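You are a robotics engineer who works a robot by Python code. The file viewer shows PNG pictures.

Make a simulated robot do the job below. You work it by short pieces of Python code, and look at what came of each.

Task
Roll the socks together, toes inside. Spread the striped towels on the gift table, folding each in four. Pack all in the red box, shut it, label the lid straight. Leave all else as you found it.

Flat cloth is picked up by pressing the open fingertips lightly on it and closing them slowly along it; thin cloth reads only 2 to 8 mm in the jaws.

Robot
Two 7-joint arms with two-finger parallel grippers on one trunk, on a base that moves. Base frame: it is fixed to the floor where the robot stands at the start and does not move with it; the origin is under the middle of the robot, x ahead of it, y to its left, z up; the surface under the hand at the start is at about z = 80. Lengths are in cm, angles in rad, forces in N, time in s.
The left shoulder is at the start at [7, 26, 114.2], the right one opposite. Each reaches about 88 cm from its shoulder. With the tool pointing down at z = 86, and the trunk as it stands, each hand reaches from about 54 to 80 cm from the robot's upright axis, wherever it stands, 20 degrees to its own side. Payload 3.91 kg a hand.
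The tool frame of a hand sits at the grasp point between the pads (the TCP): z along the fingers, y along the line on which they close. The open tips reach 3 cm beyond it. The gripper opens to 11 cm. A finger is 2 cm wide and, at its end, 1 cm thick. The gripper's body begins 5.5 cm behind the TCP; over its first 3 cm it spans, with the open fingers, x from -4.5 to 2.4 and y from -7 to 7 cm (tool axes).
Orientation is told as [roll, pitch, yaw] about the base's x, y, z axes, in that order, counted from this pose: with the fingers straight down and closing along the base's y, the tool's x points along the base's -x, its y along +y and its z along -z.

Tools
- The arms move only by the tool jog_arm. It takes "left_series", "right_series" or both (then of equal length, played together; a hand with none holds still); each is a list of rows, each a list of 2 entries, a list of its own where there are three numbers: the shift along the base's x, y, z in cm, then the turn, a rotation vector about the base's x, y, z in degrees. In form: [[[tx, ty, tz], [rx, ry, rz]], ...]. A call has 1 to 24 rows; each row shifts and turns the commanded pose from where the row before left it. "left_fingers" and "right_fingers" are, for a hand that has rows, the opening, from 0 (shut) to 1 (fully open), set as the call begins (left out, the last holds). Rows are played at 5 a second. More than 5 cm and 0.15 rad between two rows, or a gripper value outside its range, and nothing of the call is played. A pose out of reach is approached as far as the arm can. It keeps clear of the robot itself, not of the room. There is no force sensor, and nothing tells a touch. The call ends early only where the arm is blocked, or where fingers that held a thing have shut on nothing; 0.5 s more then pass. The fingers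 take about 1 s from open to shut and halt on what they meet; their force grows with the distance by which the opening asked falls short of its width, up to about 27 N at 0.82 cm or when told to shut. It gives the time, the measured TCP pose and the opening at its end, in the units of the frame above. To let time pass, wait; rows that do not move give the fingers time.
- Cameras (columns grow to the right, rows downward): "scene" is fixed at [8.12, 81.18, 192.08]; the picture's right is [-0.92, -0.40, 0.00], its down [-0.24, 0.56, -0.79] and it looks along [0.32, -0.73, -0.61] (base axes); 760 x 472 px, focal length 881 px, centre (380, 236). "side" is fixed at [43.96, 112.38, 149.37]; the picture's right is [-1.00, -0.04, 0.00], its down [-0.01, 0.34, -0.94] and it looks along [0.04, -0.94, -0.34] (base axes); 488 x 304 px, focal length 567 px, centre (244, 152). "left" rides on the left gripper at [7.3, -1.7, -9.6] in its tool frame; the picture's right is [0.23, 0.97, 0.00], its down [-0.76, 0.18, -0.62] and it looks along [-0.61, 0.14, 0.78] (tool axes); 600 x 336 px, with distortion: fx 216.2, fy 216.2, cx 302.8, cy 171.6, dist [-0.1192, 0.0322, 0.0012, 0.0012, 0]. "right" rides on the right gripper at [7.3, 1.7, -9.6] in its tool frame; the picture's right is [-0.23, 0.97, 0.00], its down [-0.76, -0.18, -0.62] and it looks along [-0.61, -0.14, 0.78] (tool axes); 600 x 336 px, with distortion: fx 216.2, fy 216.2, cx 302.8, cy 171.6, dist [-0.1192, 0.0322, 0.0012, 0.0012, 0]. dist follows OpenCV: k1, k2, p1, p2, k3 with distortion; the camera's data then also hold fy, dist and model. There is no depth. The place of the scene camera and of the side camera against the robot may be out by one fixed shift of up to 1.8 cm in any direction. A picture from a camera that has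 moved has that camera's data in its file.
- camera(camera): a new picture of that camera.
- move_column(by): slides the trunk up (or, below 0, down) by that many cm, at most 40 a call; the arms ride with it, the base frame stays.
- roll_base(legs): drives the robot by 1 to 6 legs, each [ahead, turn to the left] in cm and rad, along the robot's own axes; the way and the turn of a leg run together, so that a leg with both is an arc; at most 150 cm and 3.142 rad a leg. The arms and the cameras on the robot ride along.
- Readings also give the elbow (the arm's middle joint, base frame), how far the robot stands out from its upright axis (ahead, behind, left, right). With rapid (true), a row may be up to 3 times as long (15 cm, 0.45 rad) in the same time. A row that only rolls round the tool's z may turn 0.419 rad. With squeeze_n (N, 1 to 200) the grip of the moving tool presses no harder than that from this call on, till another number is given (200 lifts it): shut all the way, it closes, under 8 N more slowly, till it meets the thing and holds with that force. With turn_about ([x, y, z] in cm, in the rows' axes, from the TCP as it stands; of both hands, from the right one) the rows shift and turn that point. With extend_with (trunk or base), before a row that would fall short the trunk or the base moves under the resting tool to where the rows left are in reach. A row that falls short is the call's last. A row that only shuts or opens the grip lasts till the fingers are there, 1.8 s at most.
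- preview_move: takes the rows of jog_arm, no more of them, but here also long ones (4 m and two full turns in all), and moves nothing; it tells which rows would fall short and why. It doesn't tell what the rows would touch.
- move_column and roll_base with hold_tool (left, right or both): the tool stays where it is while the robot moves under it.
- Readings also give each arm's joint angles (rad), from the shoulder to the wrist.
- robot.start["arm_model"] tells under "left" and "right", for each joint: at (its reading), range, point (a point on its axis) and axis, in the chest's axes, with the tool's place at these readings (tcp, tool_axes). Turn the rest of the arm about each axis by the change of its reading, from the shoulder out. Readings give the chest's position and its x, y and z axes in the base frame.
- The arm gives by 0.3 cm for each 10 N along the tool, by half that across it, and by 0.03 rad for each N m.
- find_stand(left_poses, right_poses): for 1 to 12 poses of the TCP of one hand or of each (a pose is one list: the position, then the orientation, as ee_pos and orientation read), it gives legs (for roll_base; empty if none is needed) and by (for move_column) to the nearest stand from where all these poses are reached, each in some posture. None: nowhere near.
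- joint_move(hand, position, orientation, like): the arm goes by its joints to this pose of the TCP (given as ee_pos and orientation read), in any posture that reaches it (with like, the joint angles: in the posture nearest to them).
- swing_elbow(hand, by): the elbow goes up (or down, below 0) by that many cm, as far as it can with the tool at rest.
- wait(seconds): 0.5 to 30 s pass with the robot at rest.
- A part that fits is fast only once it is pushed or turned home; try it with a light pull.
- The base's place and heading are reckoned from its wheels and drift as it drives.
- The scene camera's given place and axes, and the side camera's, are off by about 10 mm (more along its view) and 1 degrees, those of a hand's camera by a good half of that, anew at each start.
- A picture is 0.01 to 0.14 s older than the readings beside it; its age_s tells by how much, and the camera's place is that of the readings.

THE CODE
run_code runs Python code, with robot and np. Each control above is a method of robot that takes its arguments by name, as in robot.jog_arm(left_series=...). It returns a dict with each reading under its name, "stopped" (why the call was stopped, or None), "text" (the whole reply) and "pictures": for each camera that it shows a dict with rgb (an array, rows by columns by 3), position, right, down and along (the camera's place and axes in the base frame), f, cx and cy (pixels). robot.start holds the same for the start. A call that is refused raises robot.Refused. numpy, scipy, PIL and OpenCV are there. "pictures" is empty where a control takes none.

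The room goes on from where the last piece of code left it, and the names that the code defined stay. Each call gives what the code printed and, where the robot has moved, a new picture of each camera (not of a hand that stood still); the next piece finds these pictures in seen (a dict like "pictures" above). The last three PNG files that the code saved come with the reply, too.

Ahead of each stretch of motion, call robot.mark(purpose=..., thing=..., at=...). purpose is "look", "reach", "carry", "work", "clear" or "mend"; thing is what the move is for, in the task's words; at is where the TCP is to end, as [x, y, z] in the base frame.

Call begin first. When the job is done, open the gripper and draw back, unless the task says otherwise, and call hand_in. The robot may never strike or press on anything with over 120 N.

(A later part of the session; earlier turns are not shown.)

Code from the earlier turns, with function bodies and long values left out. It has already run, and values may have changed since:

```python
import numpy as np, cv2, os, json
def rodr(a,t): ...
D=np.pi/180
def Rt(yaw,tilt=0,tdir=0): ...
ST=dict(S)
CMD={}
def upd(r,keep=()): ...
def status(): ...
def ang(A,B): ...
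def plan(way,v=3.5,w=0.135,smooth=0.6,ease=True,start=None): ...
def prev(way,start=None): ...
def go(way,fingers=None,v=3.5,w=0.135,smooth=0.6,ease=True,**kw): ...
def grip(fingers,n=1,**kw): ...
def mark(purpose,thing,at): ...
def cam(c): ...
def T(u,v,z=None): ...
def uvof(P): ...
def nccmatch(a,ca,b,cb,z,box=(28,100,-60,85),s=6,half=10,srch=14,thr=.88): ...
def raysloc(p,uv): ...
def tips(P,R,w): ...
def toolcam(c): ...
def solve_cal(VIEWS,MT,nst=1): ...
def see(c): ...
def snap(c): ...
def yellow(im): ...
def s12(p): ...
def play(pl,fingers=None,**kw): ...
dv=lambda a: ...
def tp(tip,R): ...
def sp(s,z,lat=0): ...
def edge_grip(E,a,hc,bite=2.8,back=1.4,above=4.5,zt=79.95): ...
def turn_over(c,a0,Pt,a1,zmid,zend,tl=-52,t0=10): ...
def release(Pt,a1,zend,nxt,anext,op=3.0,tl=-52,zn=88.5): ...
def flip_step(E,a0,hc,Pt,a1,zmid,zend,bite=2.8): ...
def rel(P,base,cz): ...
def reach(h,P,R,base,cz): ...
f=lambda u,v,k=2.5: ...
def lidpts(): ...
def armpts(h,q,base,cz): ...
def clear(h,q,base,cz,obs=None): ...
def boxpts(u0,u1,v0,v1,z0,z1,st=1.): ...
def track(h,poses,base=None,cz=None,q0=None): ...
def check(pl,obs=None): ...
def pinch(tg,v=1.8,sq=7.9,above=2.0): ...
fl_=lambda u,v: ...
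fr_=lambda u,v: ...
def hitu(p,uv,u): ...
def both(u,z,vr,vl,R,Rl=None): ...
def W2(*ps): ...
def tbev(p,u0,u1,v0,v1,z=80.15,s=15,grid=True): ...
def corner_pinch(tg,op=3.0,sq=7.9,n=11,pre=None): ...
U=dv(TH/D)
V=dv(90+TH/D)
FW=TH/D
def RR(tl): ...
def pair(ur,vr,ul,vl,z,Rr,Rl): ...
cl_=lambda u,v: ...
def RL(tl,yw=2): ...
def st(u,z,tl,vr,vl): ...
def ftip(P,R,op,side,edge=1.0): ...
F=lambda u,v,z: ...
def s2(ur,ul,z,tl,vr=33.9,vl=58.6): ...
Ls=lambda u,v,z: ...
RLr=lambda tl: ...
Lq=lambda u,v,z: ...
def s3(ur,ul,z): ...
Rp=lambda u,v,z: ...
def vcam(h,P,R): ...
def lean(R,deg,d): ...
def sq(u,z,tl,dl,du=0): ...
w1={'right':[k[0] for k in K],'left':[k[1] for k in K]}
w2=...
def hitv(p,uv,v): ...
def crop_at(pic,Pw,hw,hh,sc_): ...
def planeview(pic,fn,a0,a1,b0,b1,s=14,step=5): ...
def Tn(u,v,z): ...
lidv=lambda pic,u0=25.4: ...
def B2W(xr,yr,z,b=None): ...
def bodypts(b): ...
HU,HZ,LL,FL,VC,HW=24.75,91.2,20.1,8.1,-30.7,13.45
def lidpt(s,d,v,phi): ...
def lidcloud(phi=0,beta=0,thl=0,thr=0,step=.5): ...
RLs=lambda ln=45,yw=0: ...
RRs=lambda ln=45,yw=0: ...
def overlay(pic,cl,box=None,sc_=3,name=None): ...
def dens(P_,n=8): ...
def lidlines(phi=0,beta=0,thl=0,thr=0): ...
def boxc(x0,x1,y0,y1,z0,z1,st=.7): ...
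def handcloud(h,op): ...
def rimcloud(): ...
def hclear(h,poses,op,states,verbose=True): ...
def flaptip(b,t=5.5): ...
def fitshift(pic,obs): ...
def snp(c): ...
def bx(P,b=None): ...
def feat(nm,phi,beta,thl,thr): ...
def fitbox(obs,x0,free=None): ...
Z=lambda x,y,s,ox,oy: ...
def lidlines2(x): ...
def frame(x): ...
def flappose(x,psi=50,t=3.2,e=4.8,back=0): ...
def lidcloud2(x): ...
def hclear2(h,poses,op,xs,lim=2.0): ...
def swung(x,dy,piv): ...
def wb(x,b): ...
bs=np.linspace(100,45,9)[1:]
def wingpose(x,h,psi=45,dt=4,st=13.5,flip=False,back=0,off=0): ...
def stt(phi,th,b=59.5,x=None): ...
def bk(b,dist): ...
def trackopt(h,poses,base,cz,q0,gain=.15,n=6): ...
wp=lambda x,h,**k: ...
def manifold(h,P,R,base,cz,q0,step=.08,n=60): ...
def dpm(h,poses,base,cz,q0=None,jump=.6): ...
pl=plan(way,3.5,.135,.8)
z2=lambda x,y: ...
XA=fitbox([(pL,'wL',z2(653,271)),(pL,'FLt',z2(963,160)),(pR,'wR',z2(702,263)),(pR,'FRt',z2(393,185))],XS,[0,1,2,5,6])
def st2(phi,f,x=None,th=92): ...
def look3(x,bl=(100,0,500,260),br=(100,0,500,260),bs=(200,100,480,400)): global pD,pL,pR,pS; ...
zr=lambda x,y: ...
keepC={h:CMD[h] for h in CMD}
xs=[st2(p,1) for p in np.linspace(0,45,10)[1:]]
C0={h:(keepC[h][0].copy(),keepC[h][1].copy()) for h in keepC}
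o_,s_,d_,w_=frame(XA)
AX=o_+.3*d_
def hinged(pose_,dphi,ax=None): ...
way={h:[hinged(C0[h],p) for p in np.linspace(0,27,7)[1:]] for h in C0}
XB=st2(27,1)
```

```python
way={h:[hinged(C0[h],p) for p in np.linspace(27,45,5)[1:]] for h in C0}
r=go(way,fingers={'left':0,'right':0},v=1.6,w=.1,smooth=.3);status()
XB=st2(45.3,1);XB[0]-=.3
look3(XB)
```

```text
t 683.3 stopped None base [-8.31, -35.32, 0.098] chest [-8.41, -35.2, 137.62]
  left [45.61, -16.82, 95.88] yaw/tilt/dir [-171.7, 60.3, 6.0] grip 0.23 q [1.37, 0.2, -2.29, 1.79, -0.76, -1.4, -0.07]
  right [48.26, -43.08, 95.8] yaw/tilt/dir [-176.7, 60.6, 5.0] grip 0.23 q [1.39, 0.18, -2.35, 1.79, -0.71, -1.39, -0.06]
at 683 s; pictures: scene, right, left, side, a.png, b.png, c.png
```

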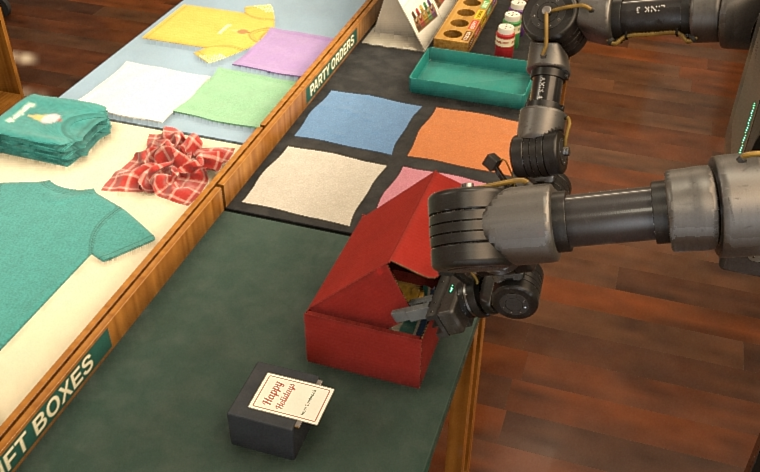

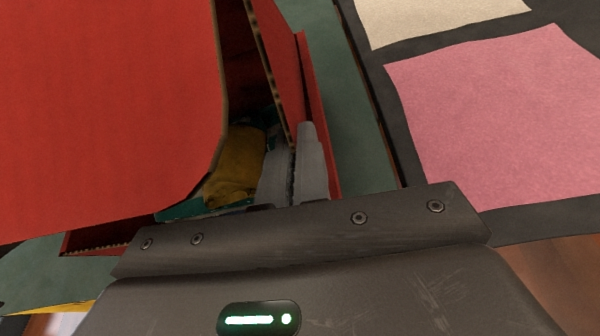

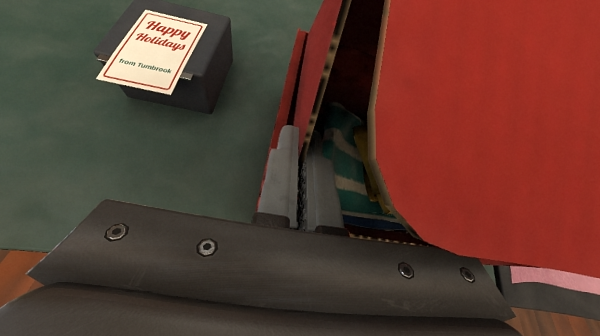

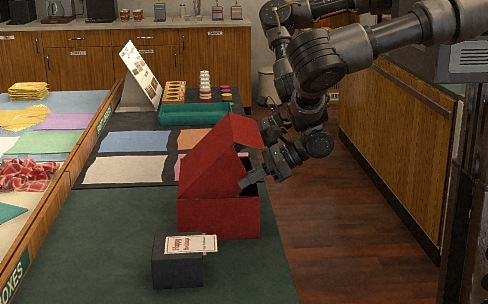

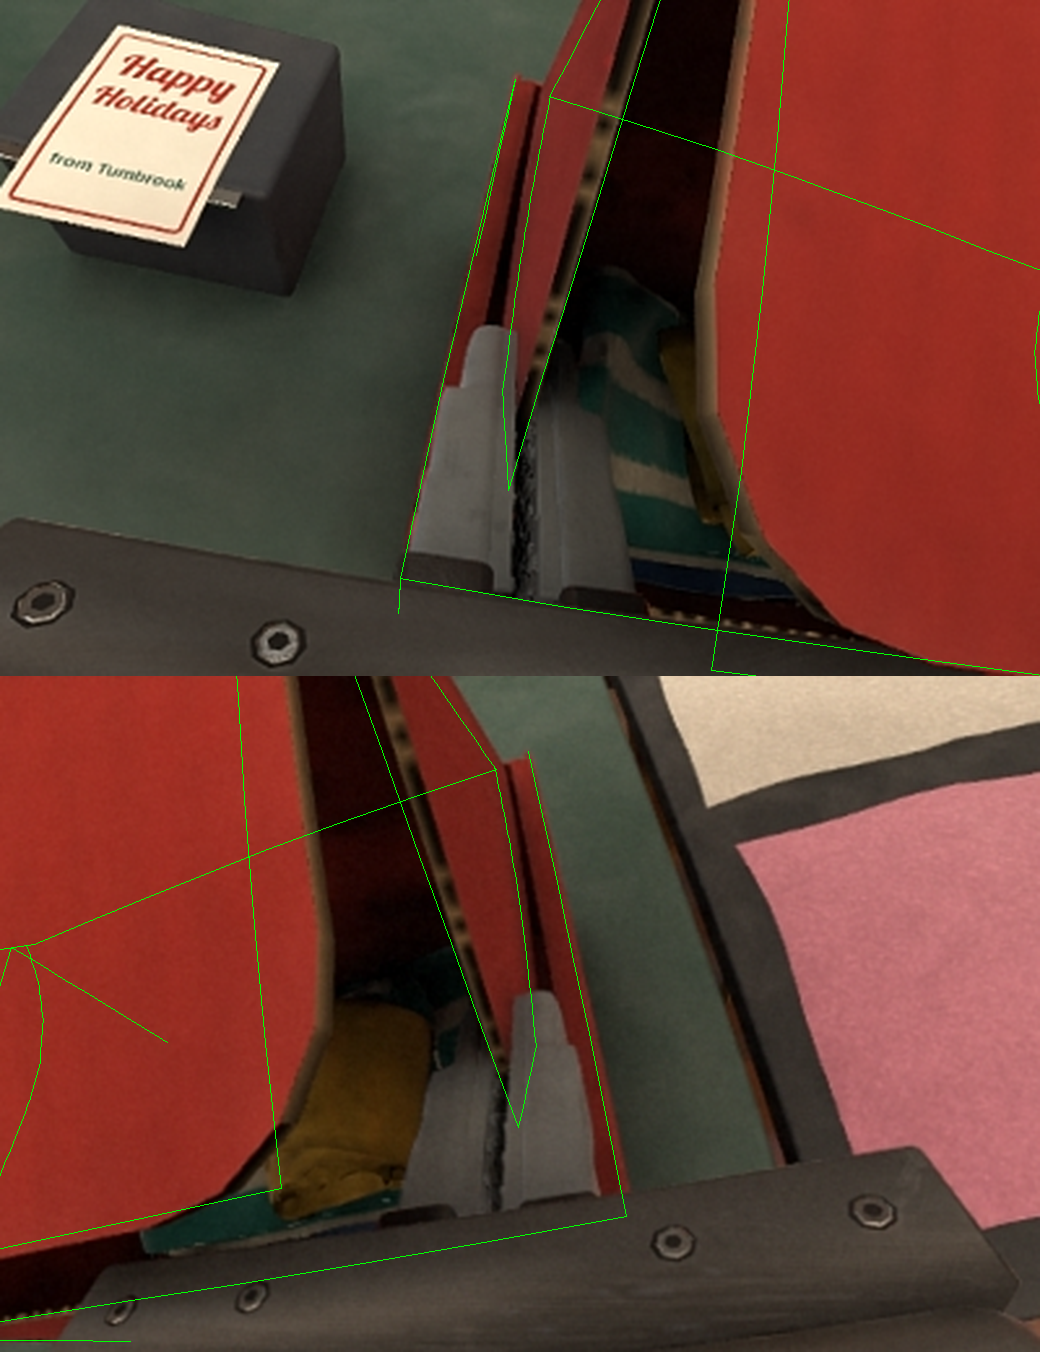

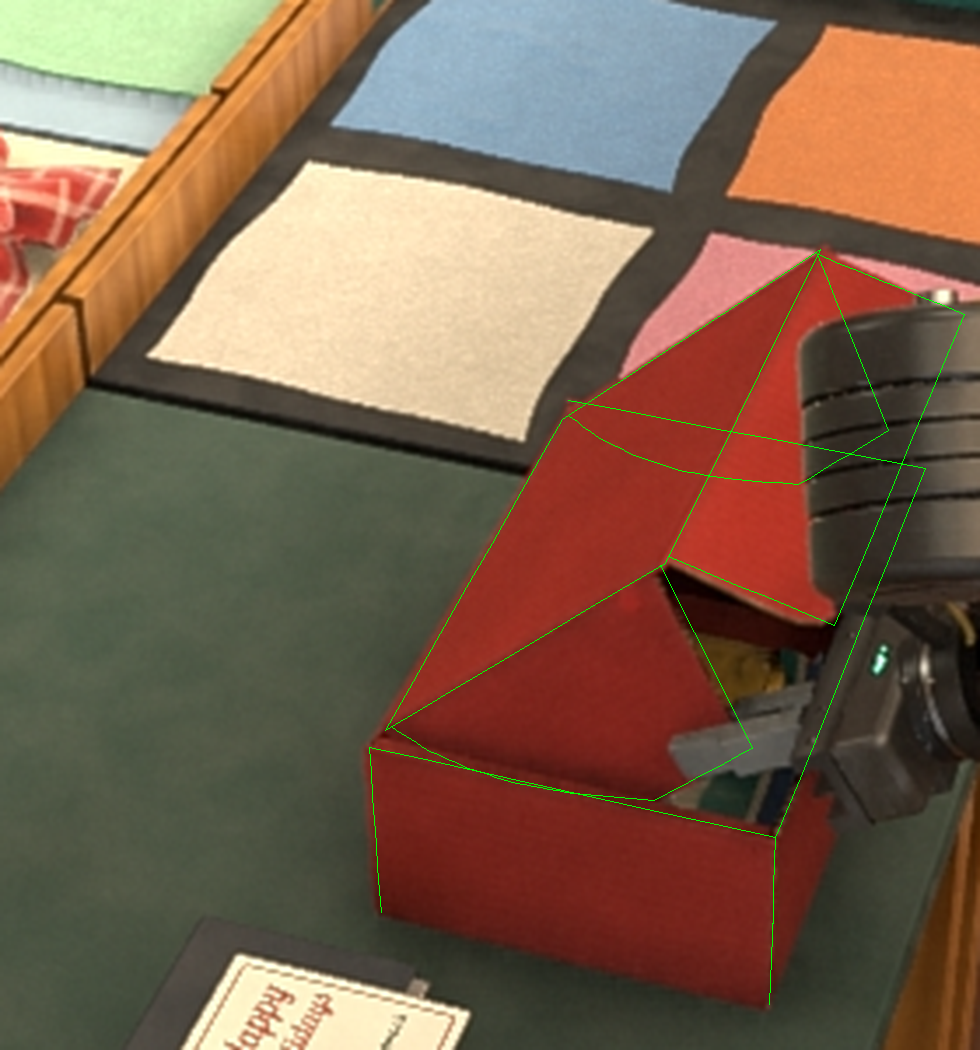

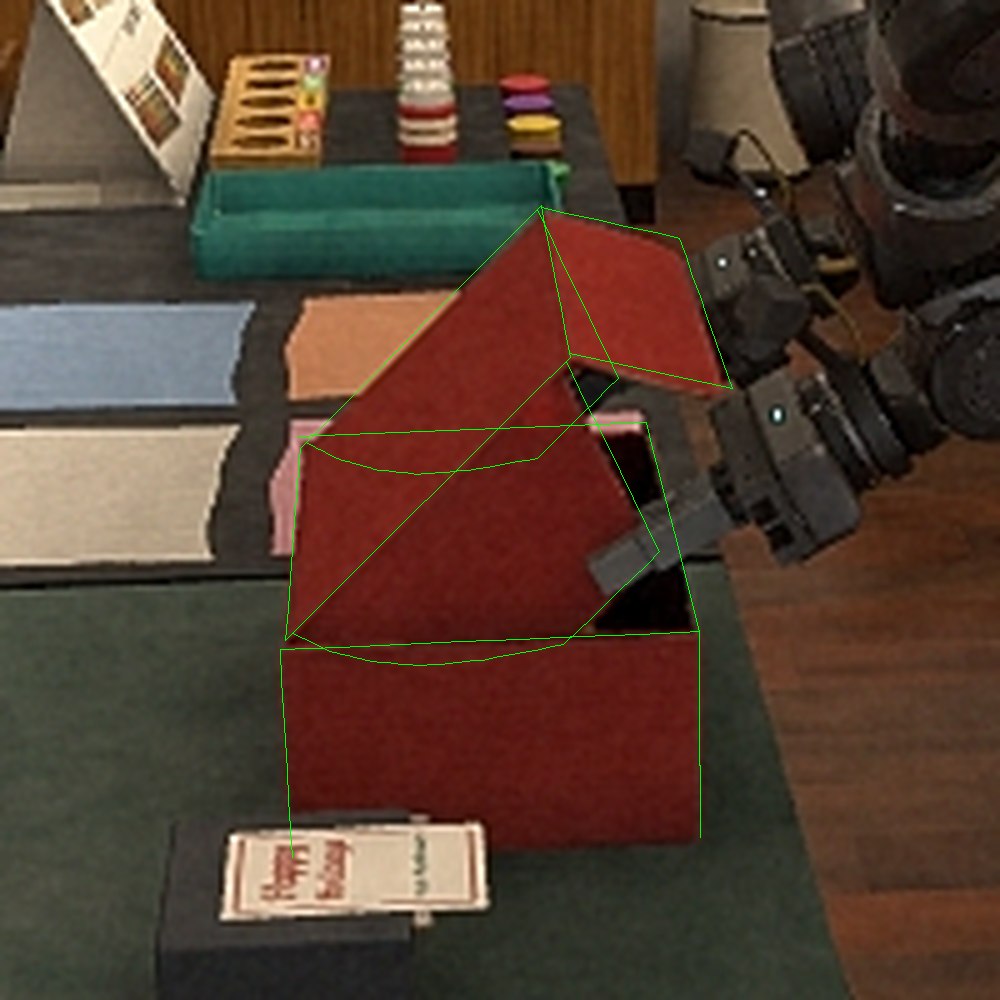

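```python
def vpose(x,t=4.5,w=7,tau=14,v=-33,up=0,yaw=96):
    "near fingertip's inner edge on the flap's outer face at t; jaws along u"
    o,s,d,ww=frame(x);b=x[4]*D;f=np.cos(b)*s+np.sin(b)*d;n=np.sin(b)*s-np.cos(b)*d
    N=o+LL*s+t*f+.15*n+(v-VC)*ww;R=Rt(yaw+x[2],tau,FW+x[2]);j=R[:,1]*np.sign(R[:,1]@U)
    return tp(N+w/2*j-up*R[:,2],R)
print(FW,U,V)
XB[6]=87
Pr,Rr=CMD['right']
w1=(Pr-3*Rr[:,2]-.3*V,Rr);w2=(Pr-6*Rr[:,2]-1.5*V,Rr)
w3=(T(-1,-46,106),Rt(160,45,FW))
w4=(T(4,-40,114),Rt(120,26,FW))
w5=vpose(XB,up=3)
way={'right':[w1,w2,w3,w4,w5]}
print(uvof(w5[0]))
t=prev(way)
pl=plan(way,[2,2.5,3.5,3.5,3],.135,.6)
hclear2('right',pl['right'],3.5,XB,2.5);print(len(pl['right']))
hclear2('right',pl['right'][6:],7,XB,2.5)
bs=np.linspace(59.5,118,8)
hclear2('left',[CMD['left']]*8,.3,[wb(XB,b) for b in bs],2.5)
t=prev({'right':way['right']+[vpose(wb(XB,b)) for b in bs]})
```

```text
5.977686649354453 [0.99456253 0.10414115] [-0.10414115  0.99456253]
Traceback (most recent call last):
  File "code254", line 9, in <module>
    w1=(Pr-3*Rr[:,2]-.3*V,Rr);w2=(Pr-6*Rr[:,2]-1.5*V,Rr)
        ~~~~~~~~~~~~^~~~~
ValueError: operands could not be broadcast together with shapes (3,) (2,)
at 683 s; pictures: none, as the robot has not moved
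```

```python
U3=np.r_[U,0];V3=np.r_[V,0];Z3=np.array([0,0,1.])
def vpose(x,t=4.5,w=7,tau=14,v=-33,up=0,yaw=96):
    "near fingertip's inner edge on the flap's outer face at t; jaws along u"
    o,s,d,ww=frame(x);b=x[4]*D;f=np.cos(b)*s+np.sin(b)*d;n=np.sin(b)*s-np.cos(b)*d
    N=o+LL*s+t*f+.15*n+(v-VC)*ww;R=Rt(yaw+x[2],tau,FW+x[2]);j=R[:,1]*np.sign(R[:,1]@U3)
    return tp(N+w/2*j-up*R[:,2],R)
w1=(Pr-3*Rr[:,2]-.3*V3,Rr);w2=(Pr-6*Rr[:,2]-1.5*V3,Rr)
w3=(T(-1,-46,106),Rt(160,45,FW))
w4=(T(4,-40,114),Rt(120,26,FW))
w5=vpose(XB,up=3)
way={'right':[w1,w2,w3,w4,w5]}
print(uvof(w5[0]))
t=prev(way)
pl=plan(way,[2,2.5,3.5,3.5,3],.135,.6)
hclear2('right',pl['right'],3.5,XB,2.5);print(len(pl['right']))
hclear2('right',pl['right'][6:],7,XB,2.5)
bs=np.linspace(59.5,118,8)
hclear2('left',[CMD['left']]*8,.3,[wb(XB,b) for b in bs],2.5)
t=prev({'right':way['right']+[vpose(wb(XB,b)) for b in bs]})
```

```text
[  7.69693508 -33.06609708 111.00225205]
preview: right hand would fall short: row 4, 5 (row 4: joint 6 at its end (1 is at the shoulder); short by 4.5 cm and 0.314 rad; another posture of the arm reaches the last pose; with extend_with the robot looks for a place from which the rows are in reach)
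right {'f+/wr': (0.9, 0), 'f+/box': (2.0, 0), 'f-/flap': (0.2, 6), 'f-/wr': (2.1, 2), 'body/flap': (1.9, 0)}
18
right {'f-/flap': (0.1, 0)}
left {'f+/flap': (1.1, 5), 'f+/wl': (0.2, 7), 'f+/box': (2.3, 7), 'f-/flap': (1.4, 6), 'f-/wl': (0.1, 0), 'f-/box': (2.0, 7), 'body/flap': (0.5, 2)}
preview: right hand would fall short: row 4, 5, 6, 7, 8 (row 4: joint 6 at its end (1 is at the shoulder); short by 4.5 cm and 0.314 rad; another posture of the arm reaches the last pose; with extend_with the robot looks for a place from which the rows are in reach)
at 683 s; pictures: scene, side
```

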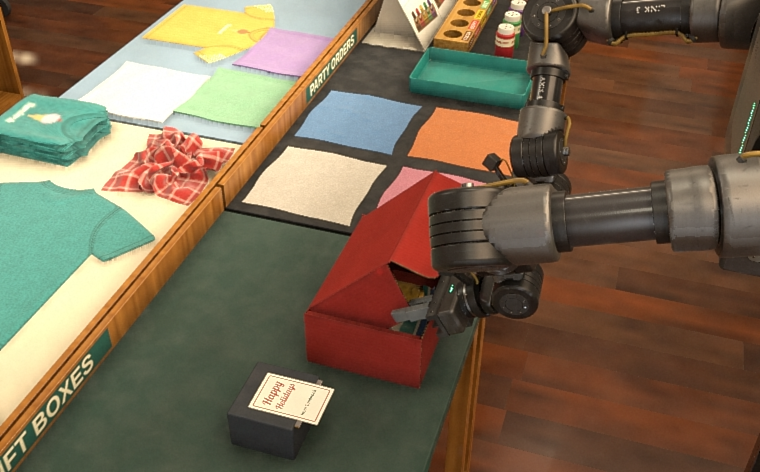

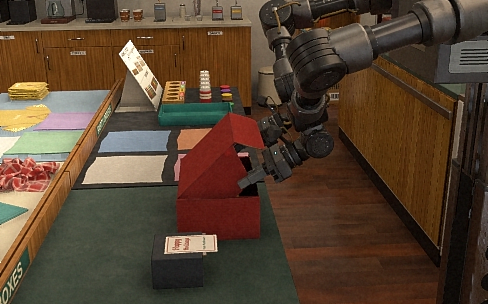

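```python
w1=(Pr-2.5*Rr[:,2]-.3*V3,Rr);w2=(Pr-5*Rr[:,2]-1.2*V3,Rr)
w3=(T(3,-51,100.5),Rt(180,48,FW))
w4=(T(6,-52,109),Rt(148,28,FW+10))
w5=(T(7.5,-44,114),Rt(112,17,FW))
w6=vpose(XB,up=3)
way={'right':[w1,w2,w3,w4,w5,w6]}
t=prev({'right':way['right']+[vpose(wb(XB,b)) for b in bs]})
pl=plan(way,[2,2,3.5,3.5,3.5,3],.135,.5)
hclear2('right',pl['right'],3.5,XB,2.5);print(len(pl['right']))
hclear2('right',pl['right'][7:],7,XB,2.5)
t=prev({'right':pl['right'][1:]})
```

```text
preview: every row is in reach
right {'f+/wr': (0.9, 0), 'f+/box': (2.0, 0), 'f-/flap': (2.2, 4), 'f-/wr': (1.7, 3), 'body/flap': (1.9, 1)}
21
right {}
preview: every row is in reach
at 683 s; pictures: scene, side
```

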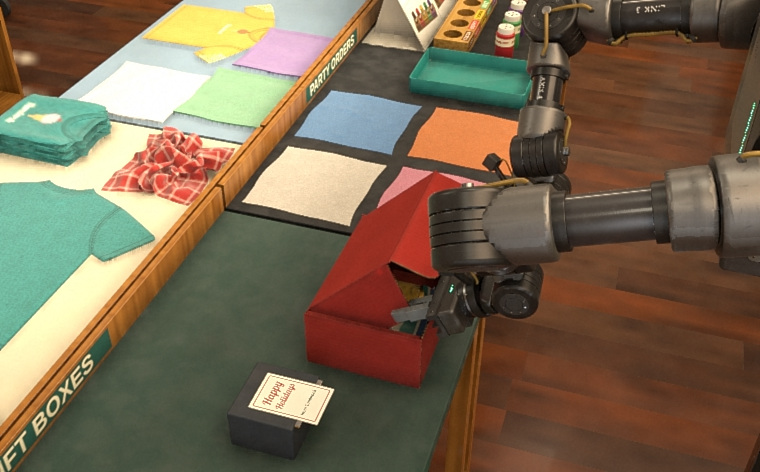

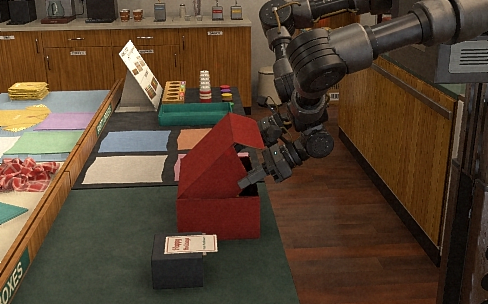

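```python
mark('clear','right wing of the red box lid',w2[0])
r=grip({'right':3.5},1);status()
look3(XB)
```

```text
t 684.2 stopped None base [-8.31, -35.32, 0.098] chest [-8.4, -35.2, 137.61]
  left [45.54, -16.94, 95.88] yaw/tilt/dir [-172.5, 60.2, 6.0] grip 0.23 q [1.37, 0.19, -2.3, 1.79, -0.76, -1.4, -0.07]
  right [48.19, -42.86, 95.78] yaw/tilt/dir [-176.0, 60.7, 5.0] grip 3.54 q [1.39, 0.18, -2.35, 1.79, -0.71, -1.4, -0.07]
at 685 s; pictures: scene, right, side, a.png, b.png, c.png
```

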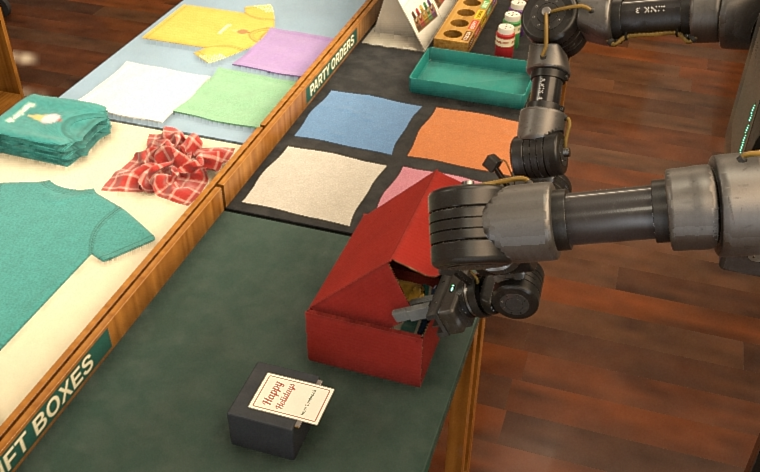

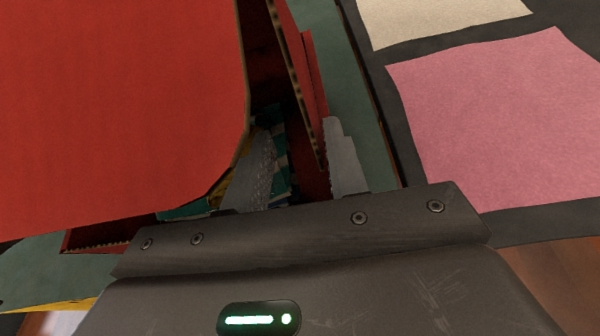

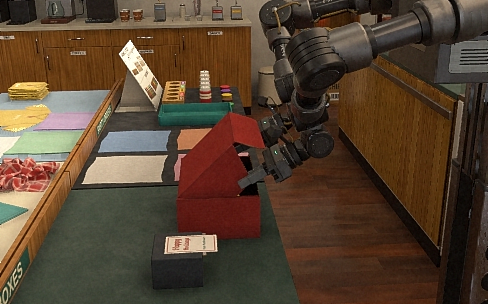

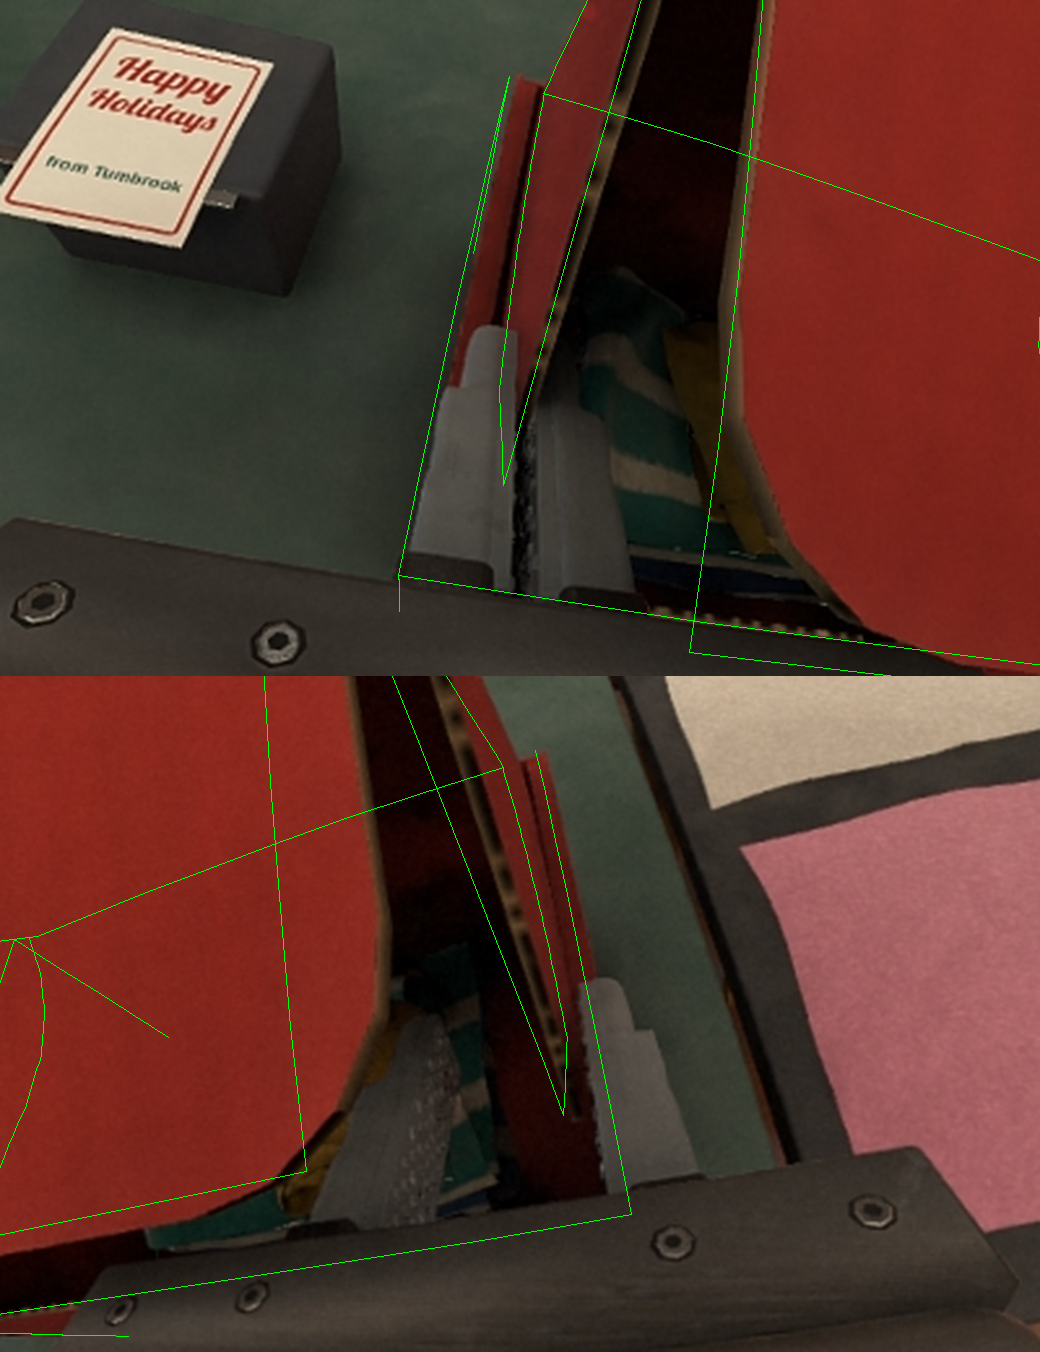

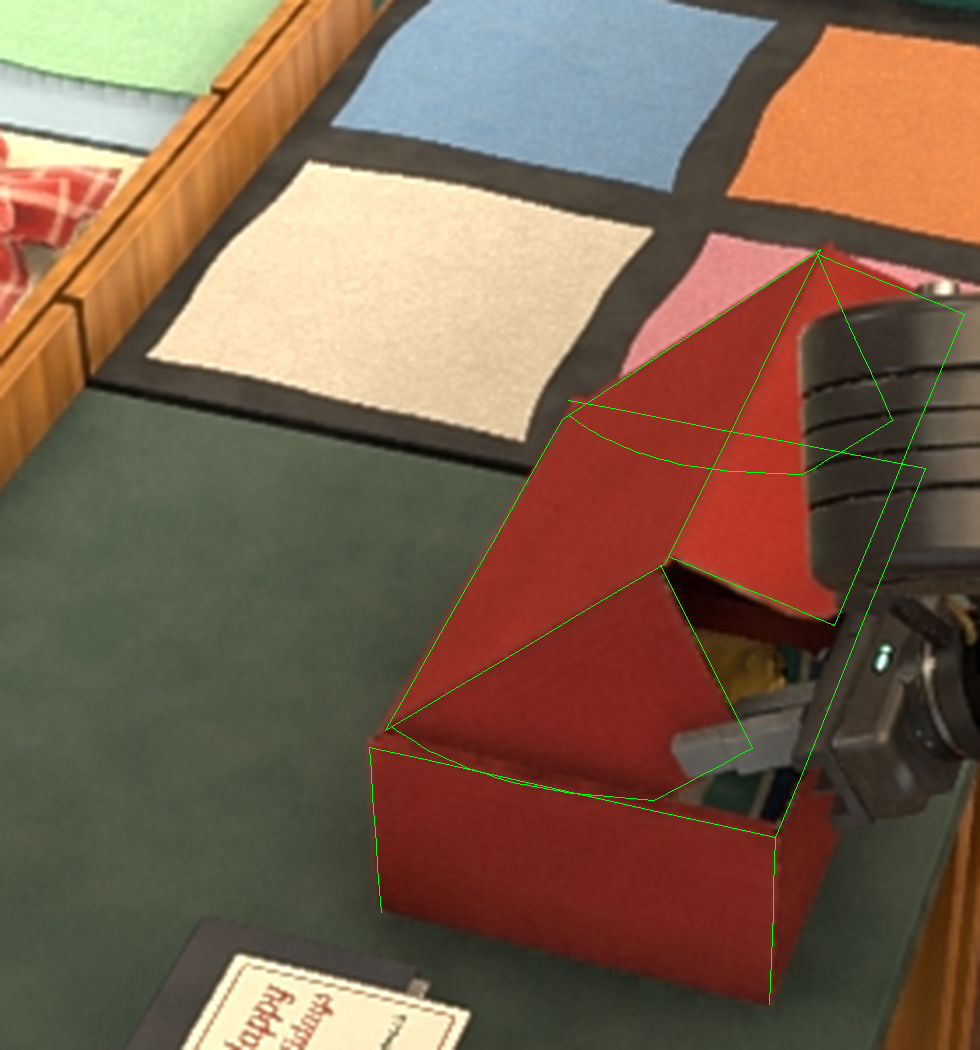

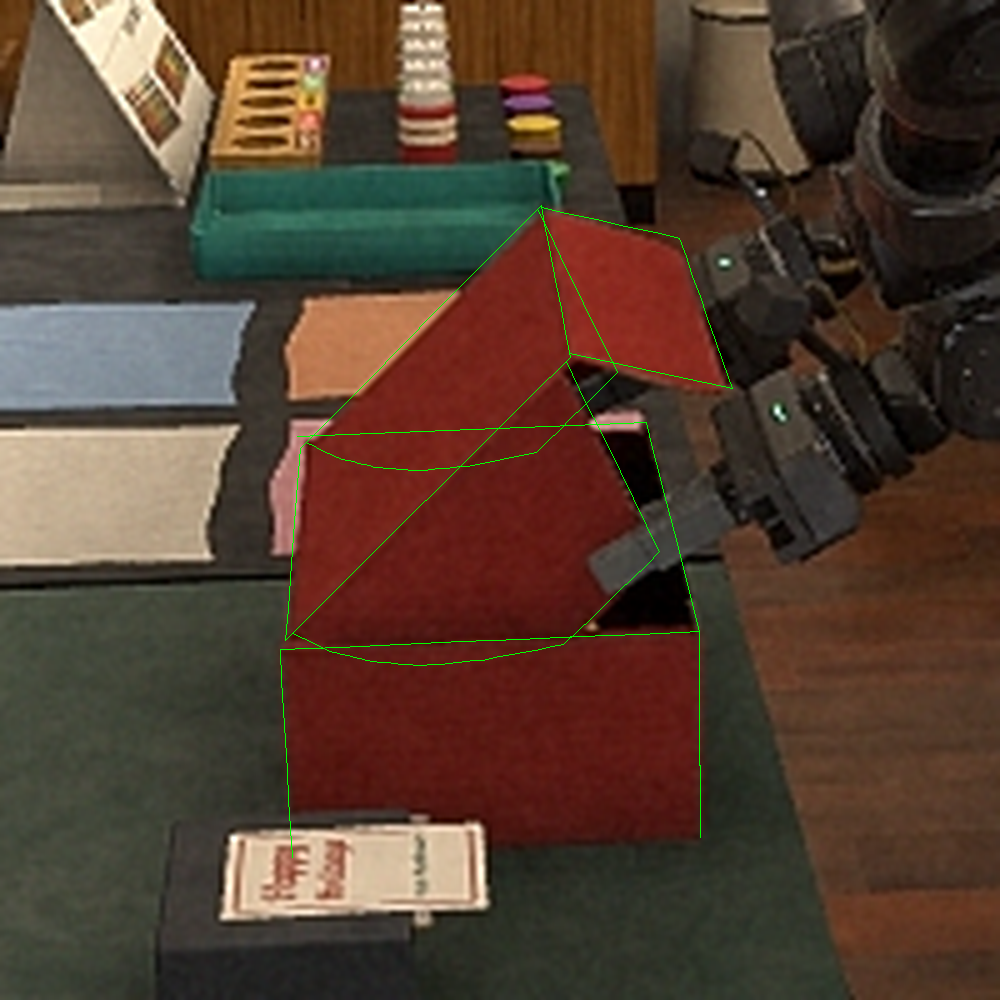

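```python
mark('reach','tuck flap of the red box lid',vpose(XB)[0])
r=play({'right':pl['right'][:9]},{'right':3.5})
r=play({'right':pl['right'][8:]},{'right':7});status()
XB[1]-=.3
look3(XB,br=(100,0,500,260))
```

```text
t 689.4 stopped None base [-8.31, -35.32, 0.098] chest [-8.41, -35.21, 137.59]
  left [45.5, -17.0, 95.86] yaw/tilt/dir [-172.8, 60.3, 6.0] grip 0.23 q [1.37, 0.19, -2.3, 1.79, -0.77, -1.4, -0.08]
  right [48.22, -32.04, 111.04] yaw/tilt/dir [96.2, 14.2, 5.0] grip 7.05 q [1.76, 0.02, -1.92, 1.53, -1.23, -0.04, 1.5]
at 689 s; pictures: scene, right, side, a.png, b.png, c.png
```

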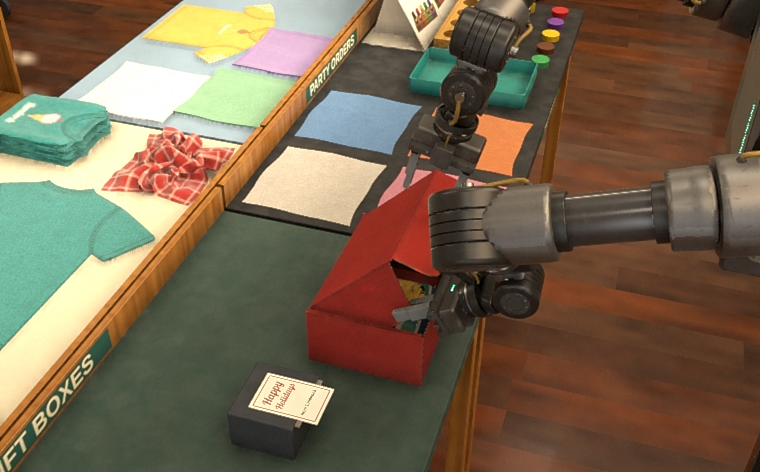

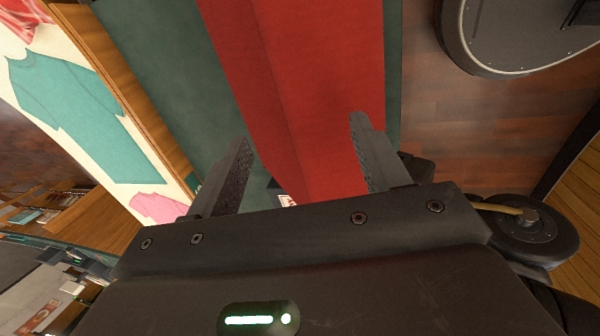

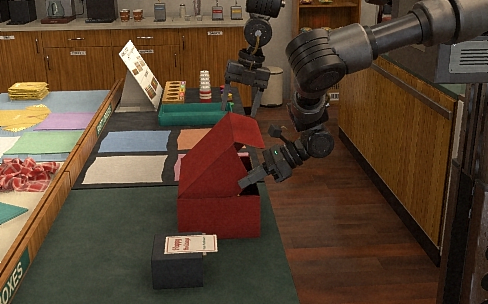

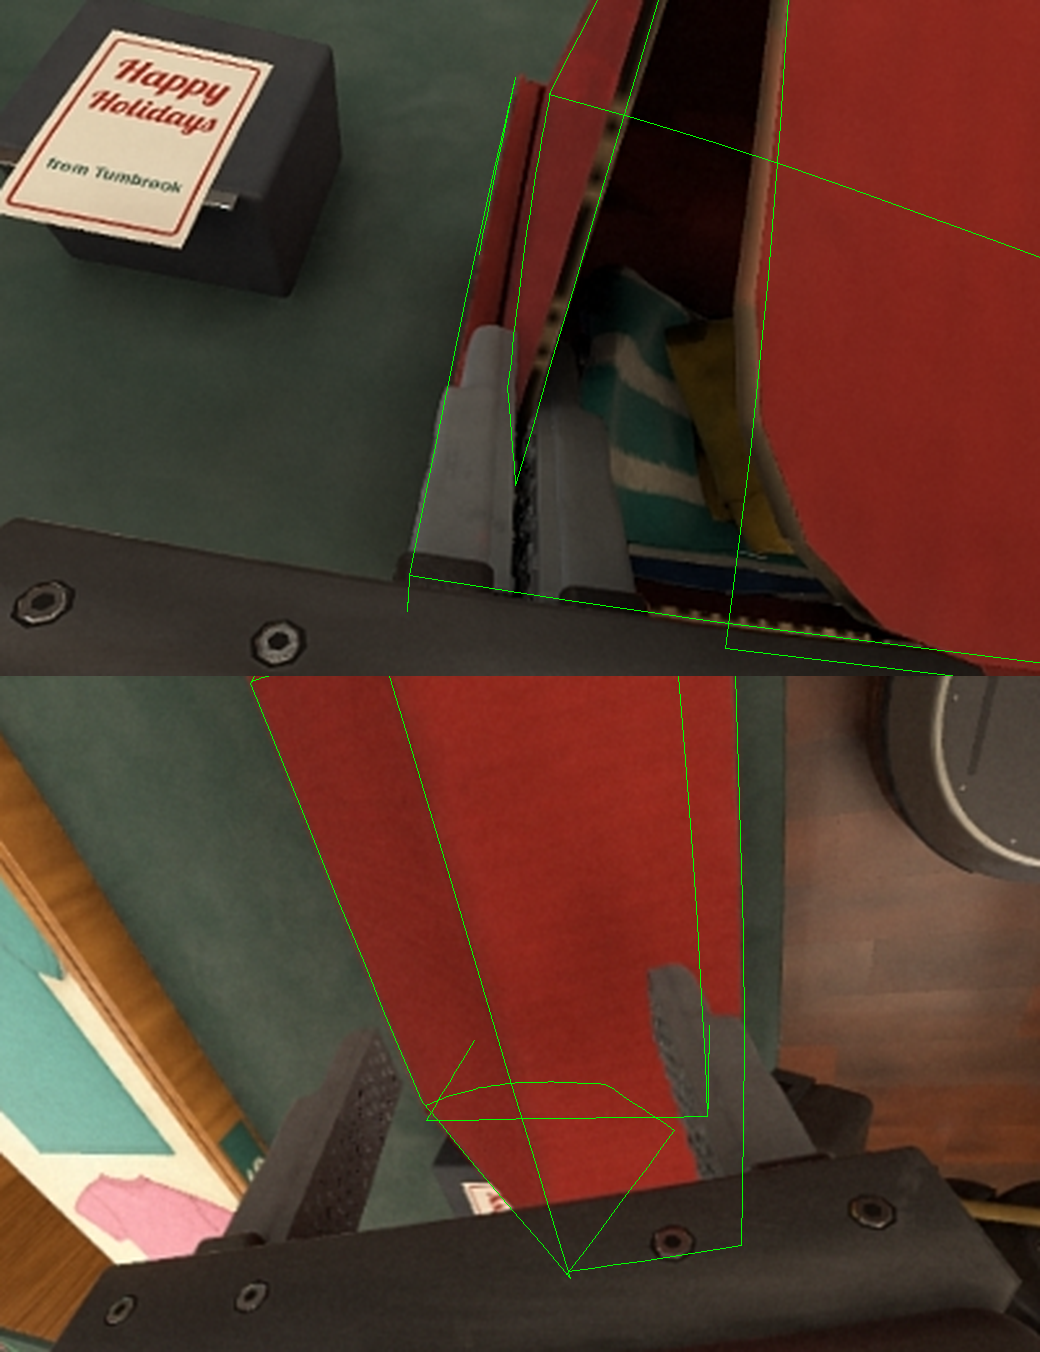

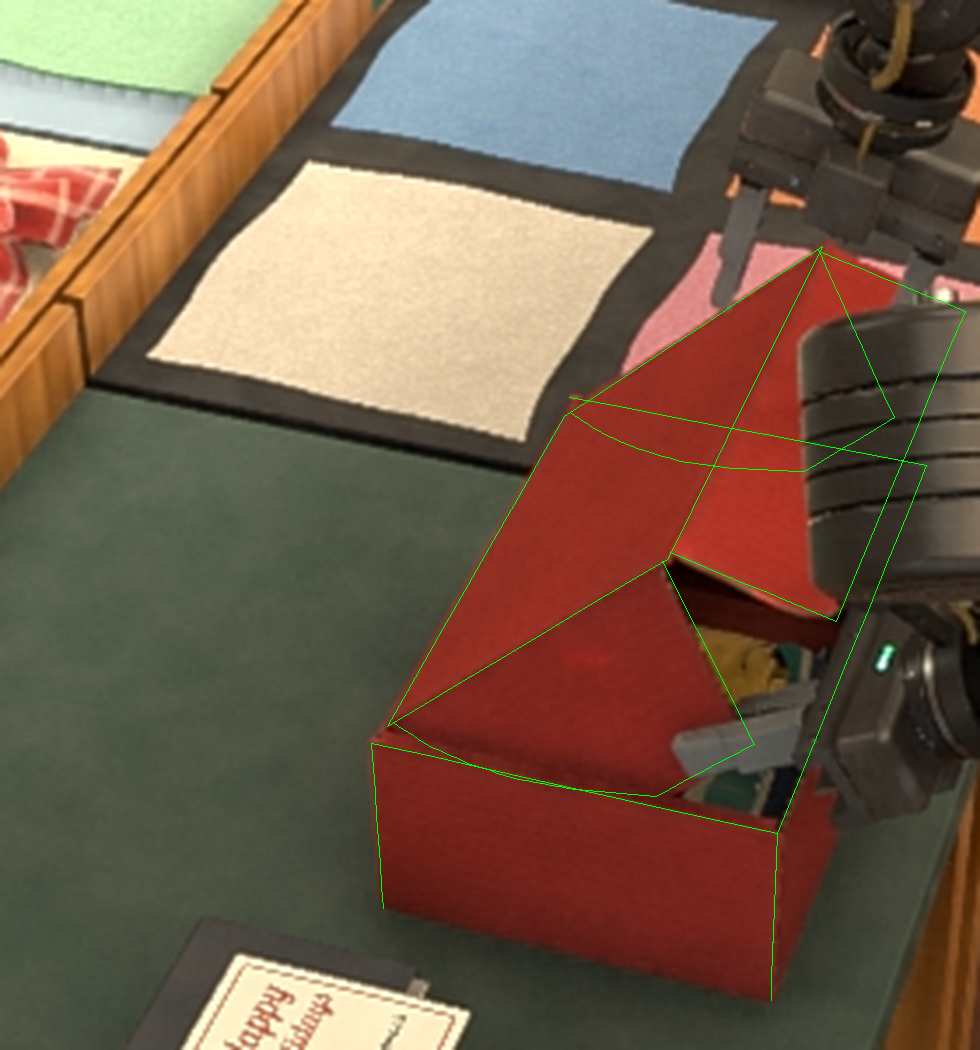

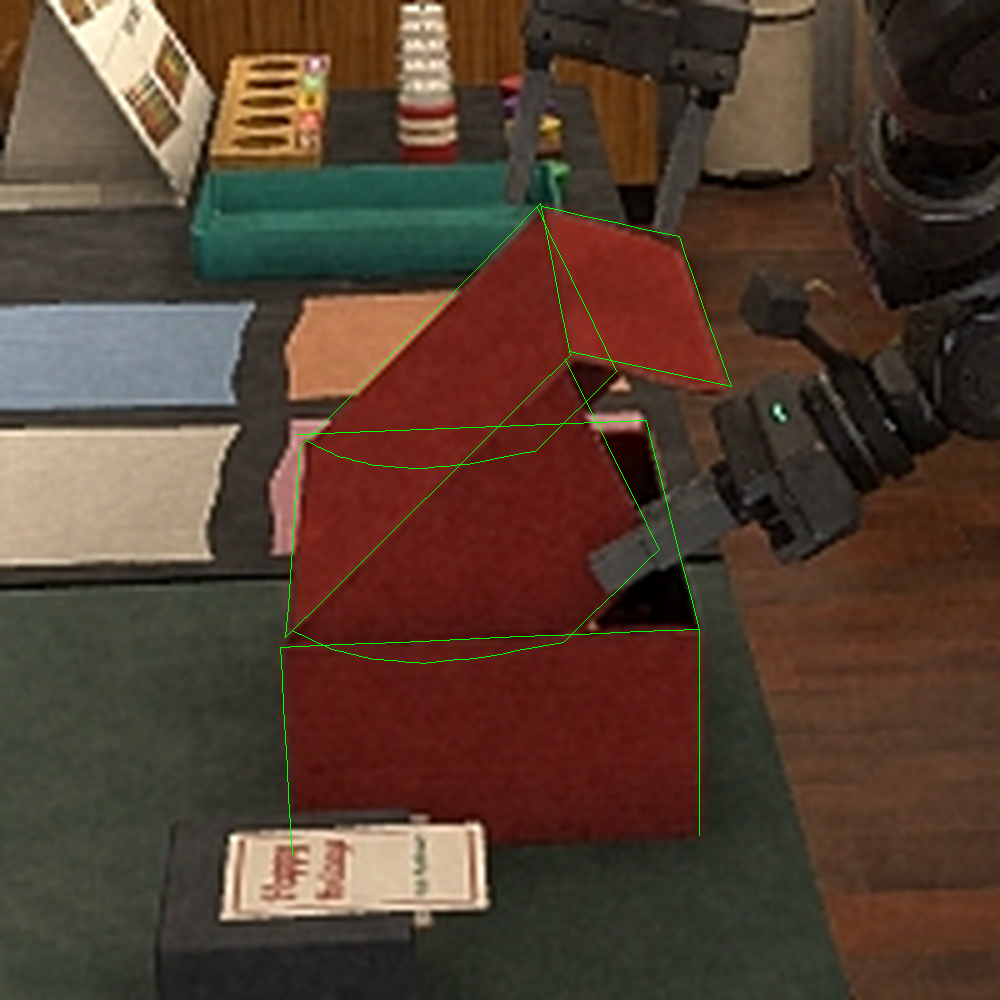

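```python
bs=[59.5,68,76,84,92,100,108]
way={'right':[vpose(wb(XB,b),w=5.7) for b in bs]}
hclear2('right',way['right'],5.7,[wb(XB,b) for b in bs],2.5)
mark('work','tuck flap of the red box lid',vpose(wb(XB,118),w=4.7)[0])
r=go(way,fingers={'right':5.7},v=[1.5]+[.9]*6,w=.1,smooth=.3);status()
look3(wb(XB,108))
```

```text
right {'f+/flap': (0.2, 0), 'f-/lid': (0.4, 4), 'f-/flap': (1.2, 0)}
t 691.4 stopped None base [-8.31, -35.32, 0.098] chest [-8.44, -35.22, 137.59]
  left [45.55, -16.99, 95.84] yaw/tilt/dir [-172.6, 60.3, 7.0] grip 0.23 q [1.36, 0.19, -2.29, 1.78, -0.77, -1.4, -0.08]
  right [50.45, -32.12, 105.14] yaw/tilt/dir [96.3, 13.9, 5.0] grip 5.77 q [1.65, -0.0, -1.98, 1.37, -1.14, -0.08, 1.38]
at 692 s; pictures: scene, right, side, a.png, b.png, c.png
```

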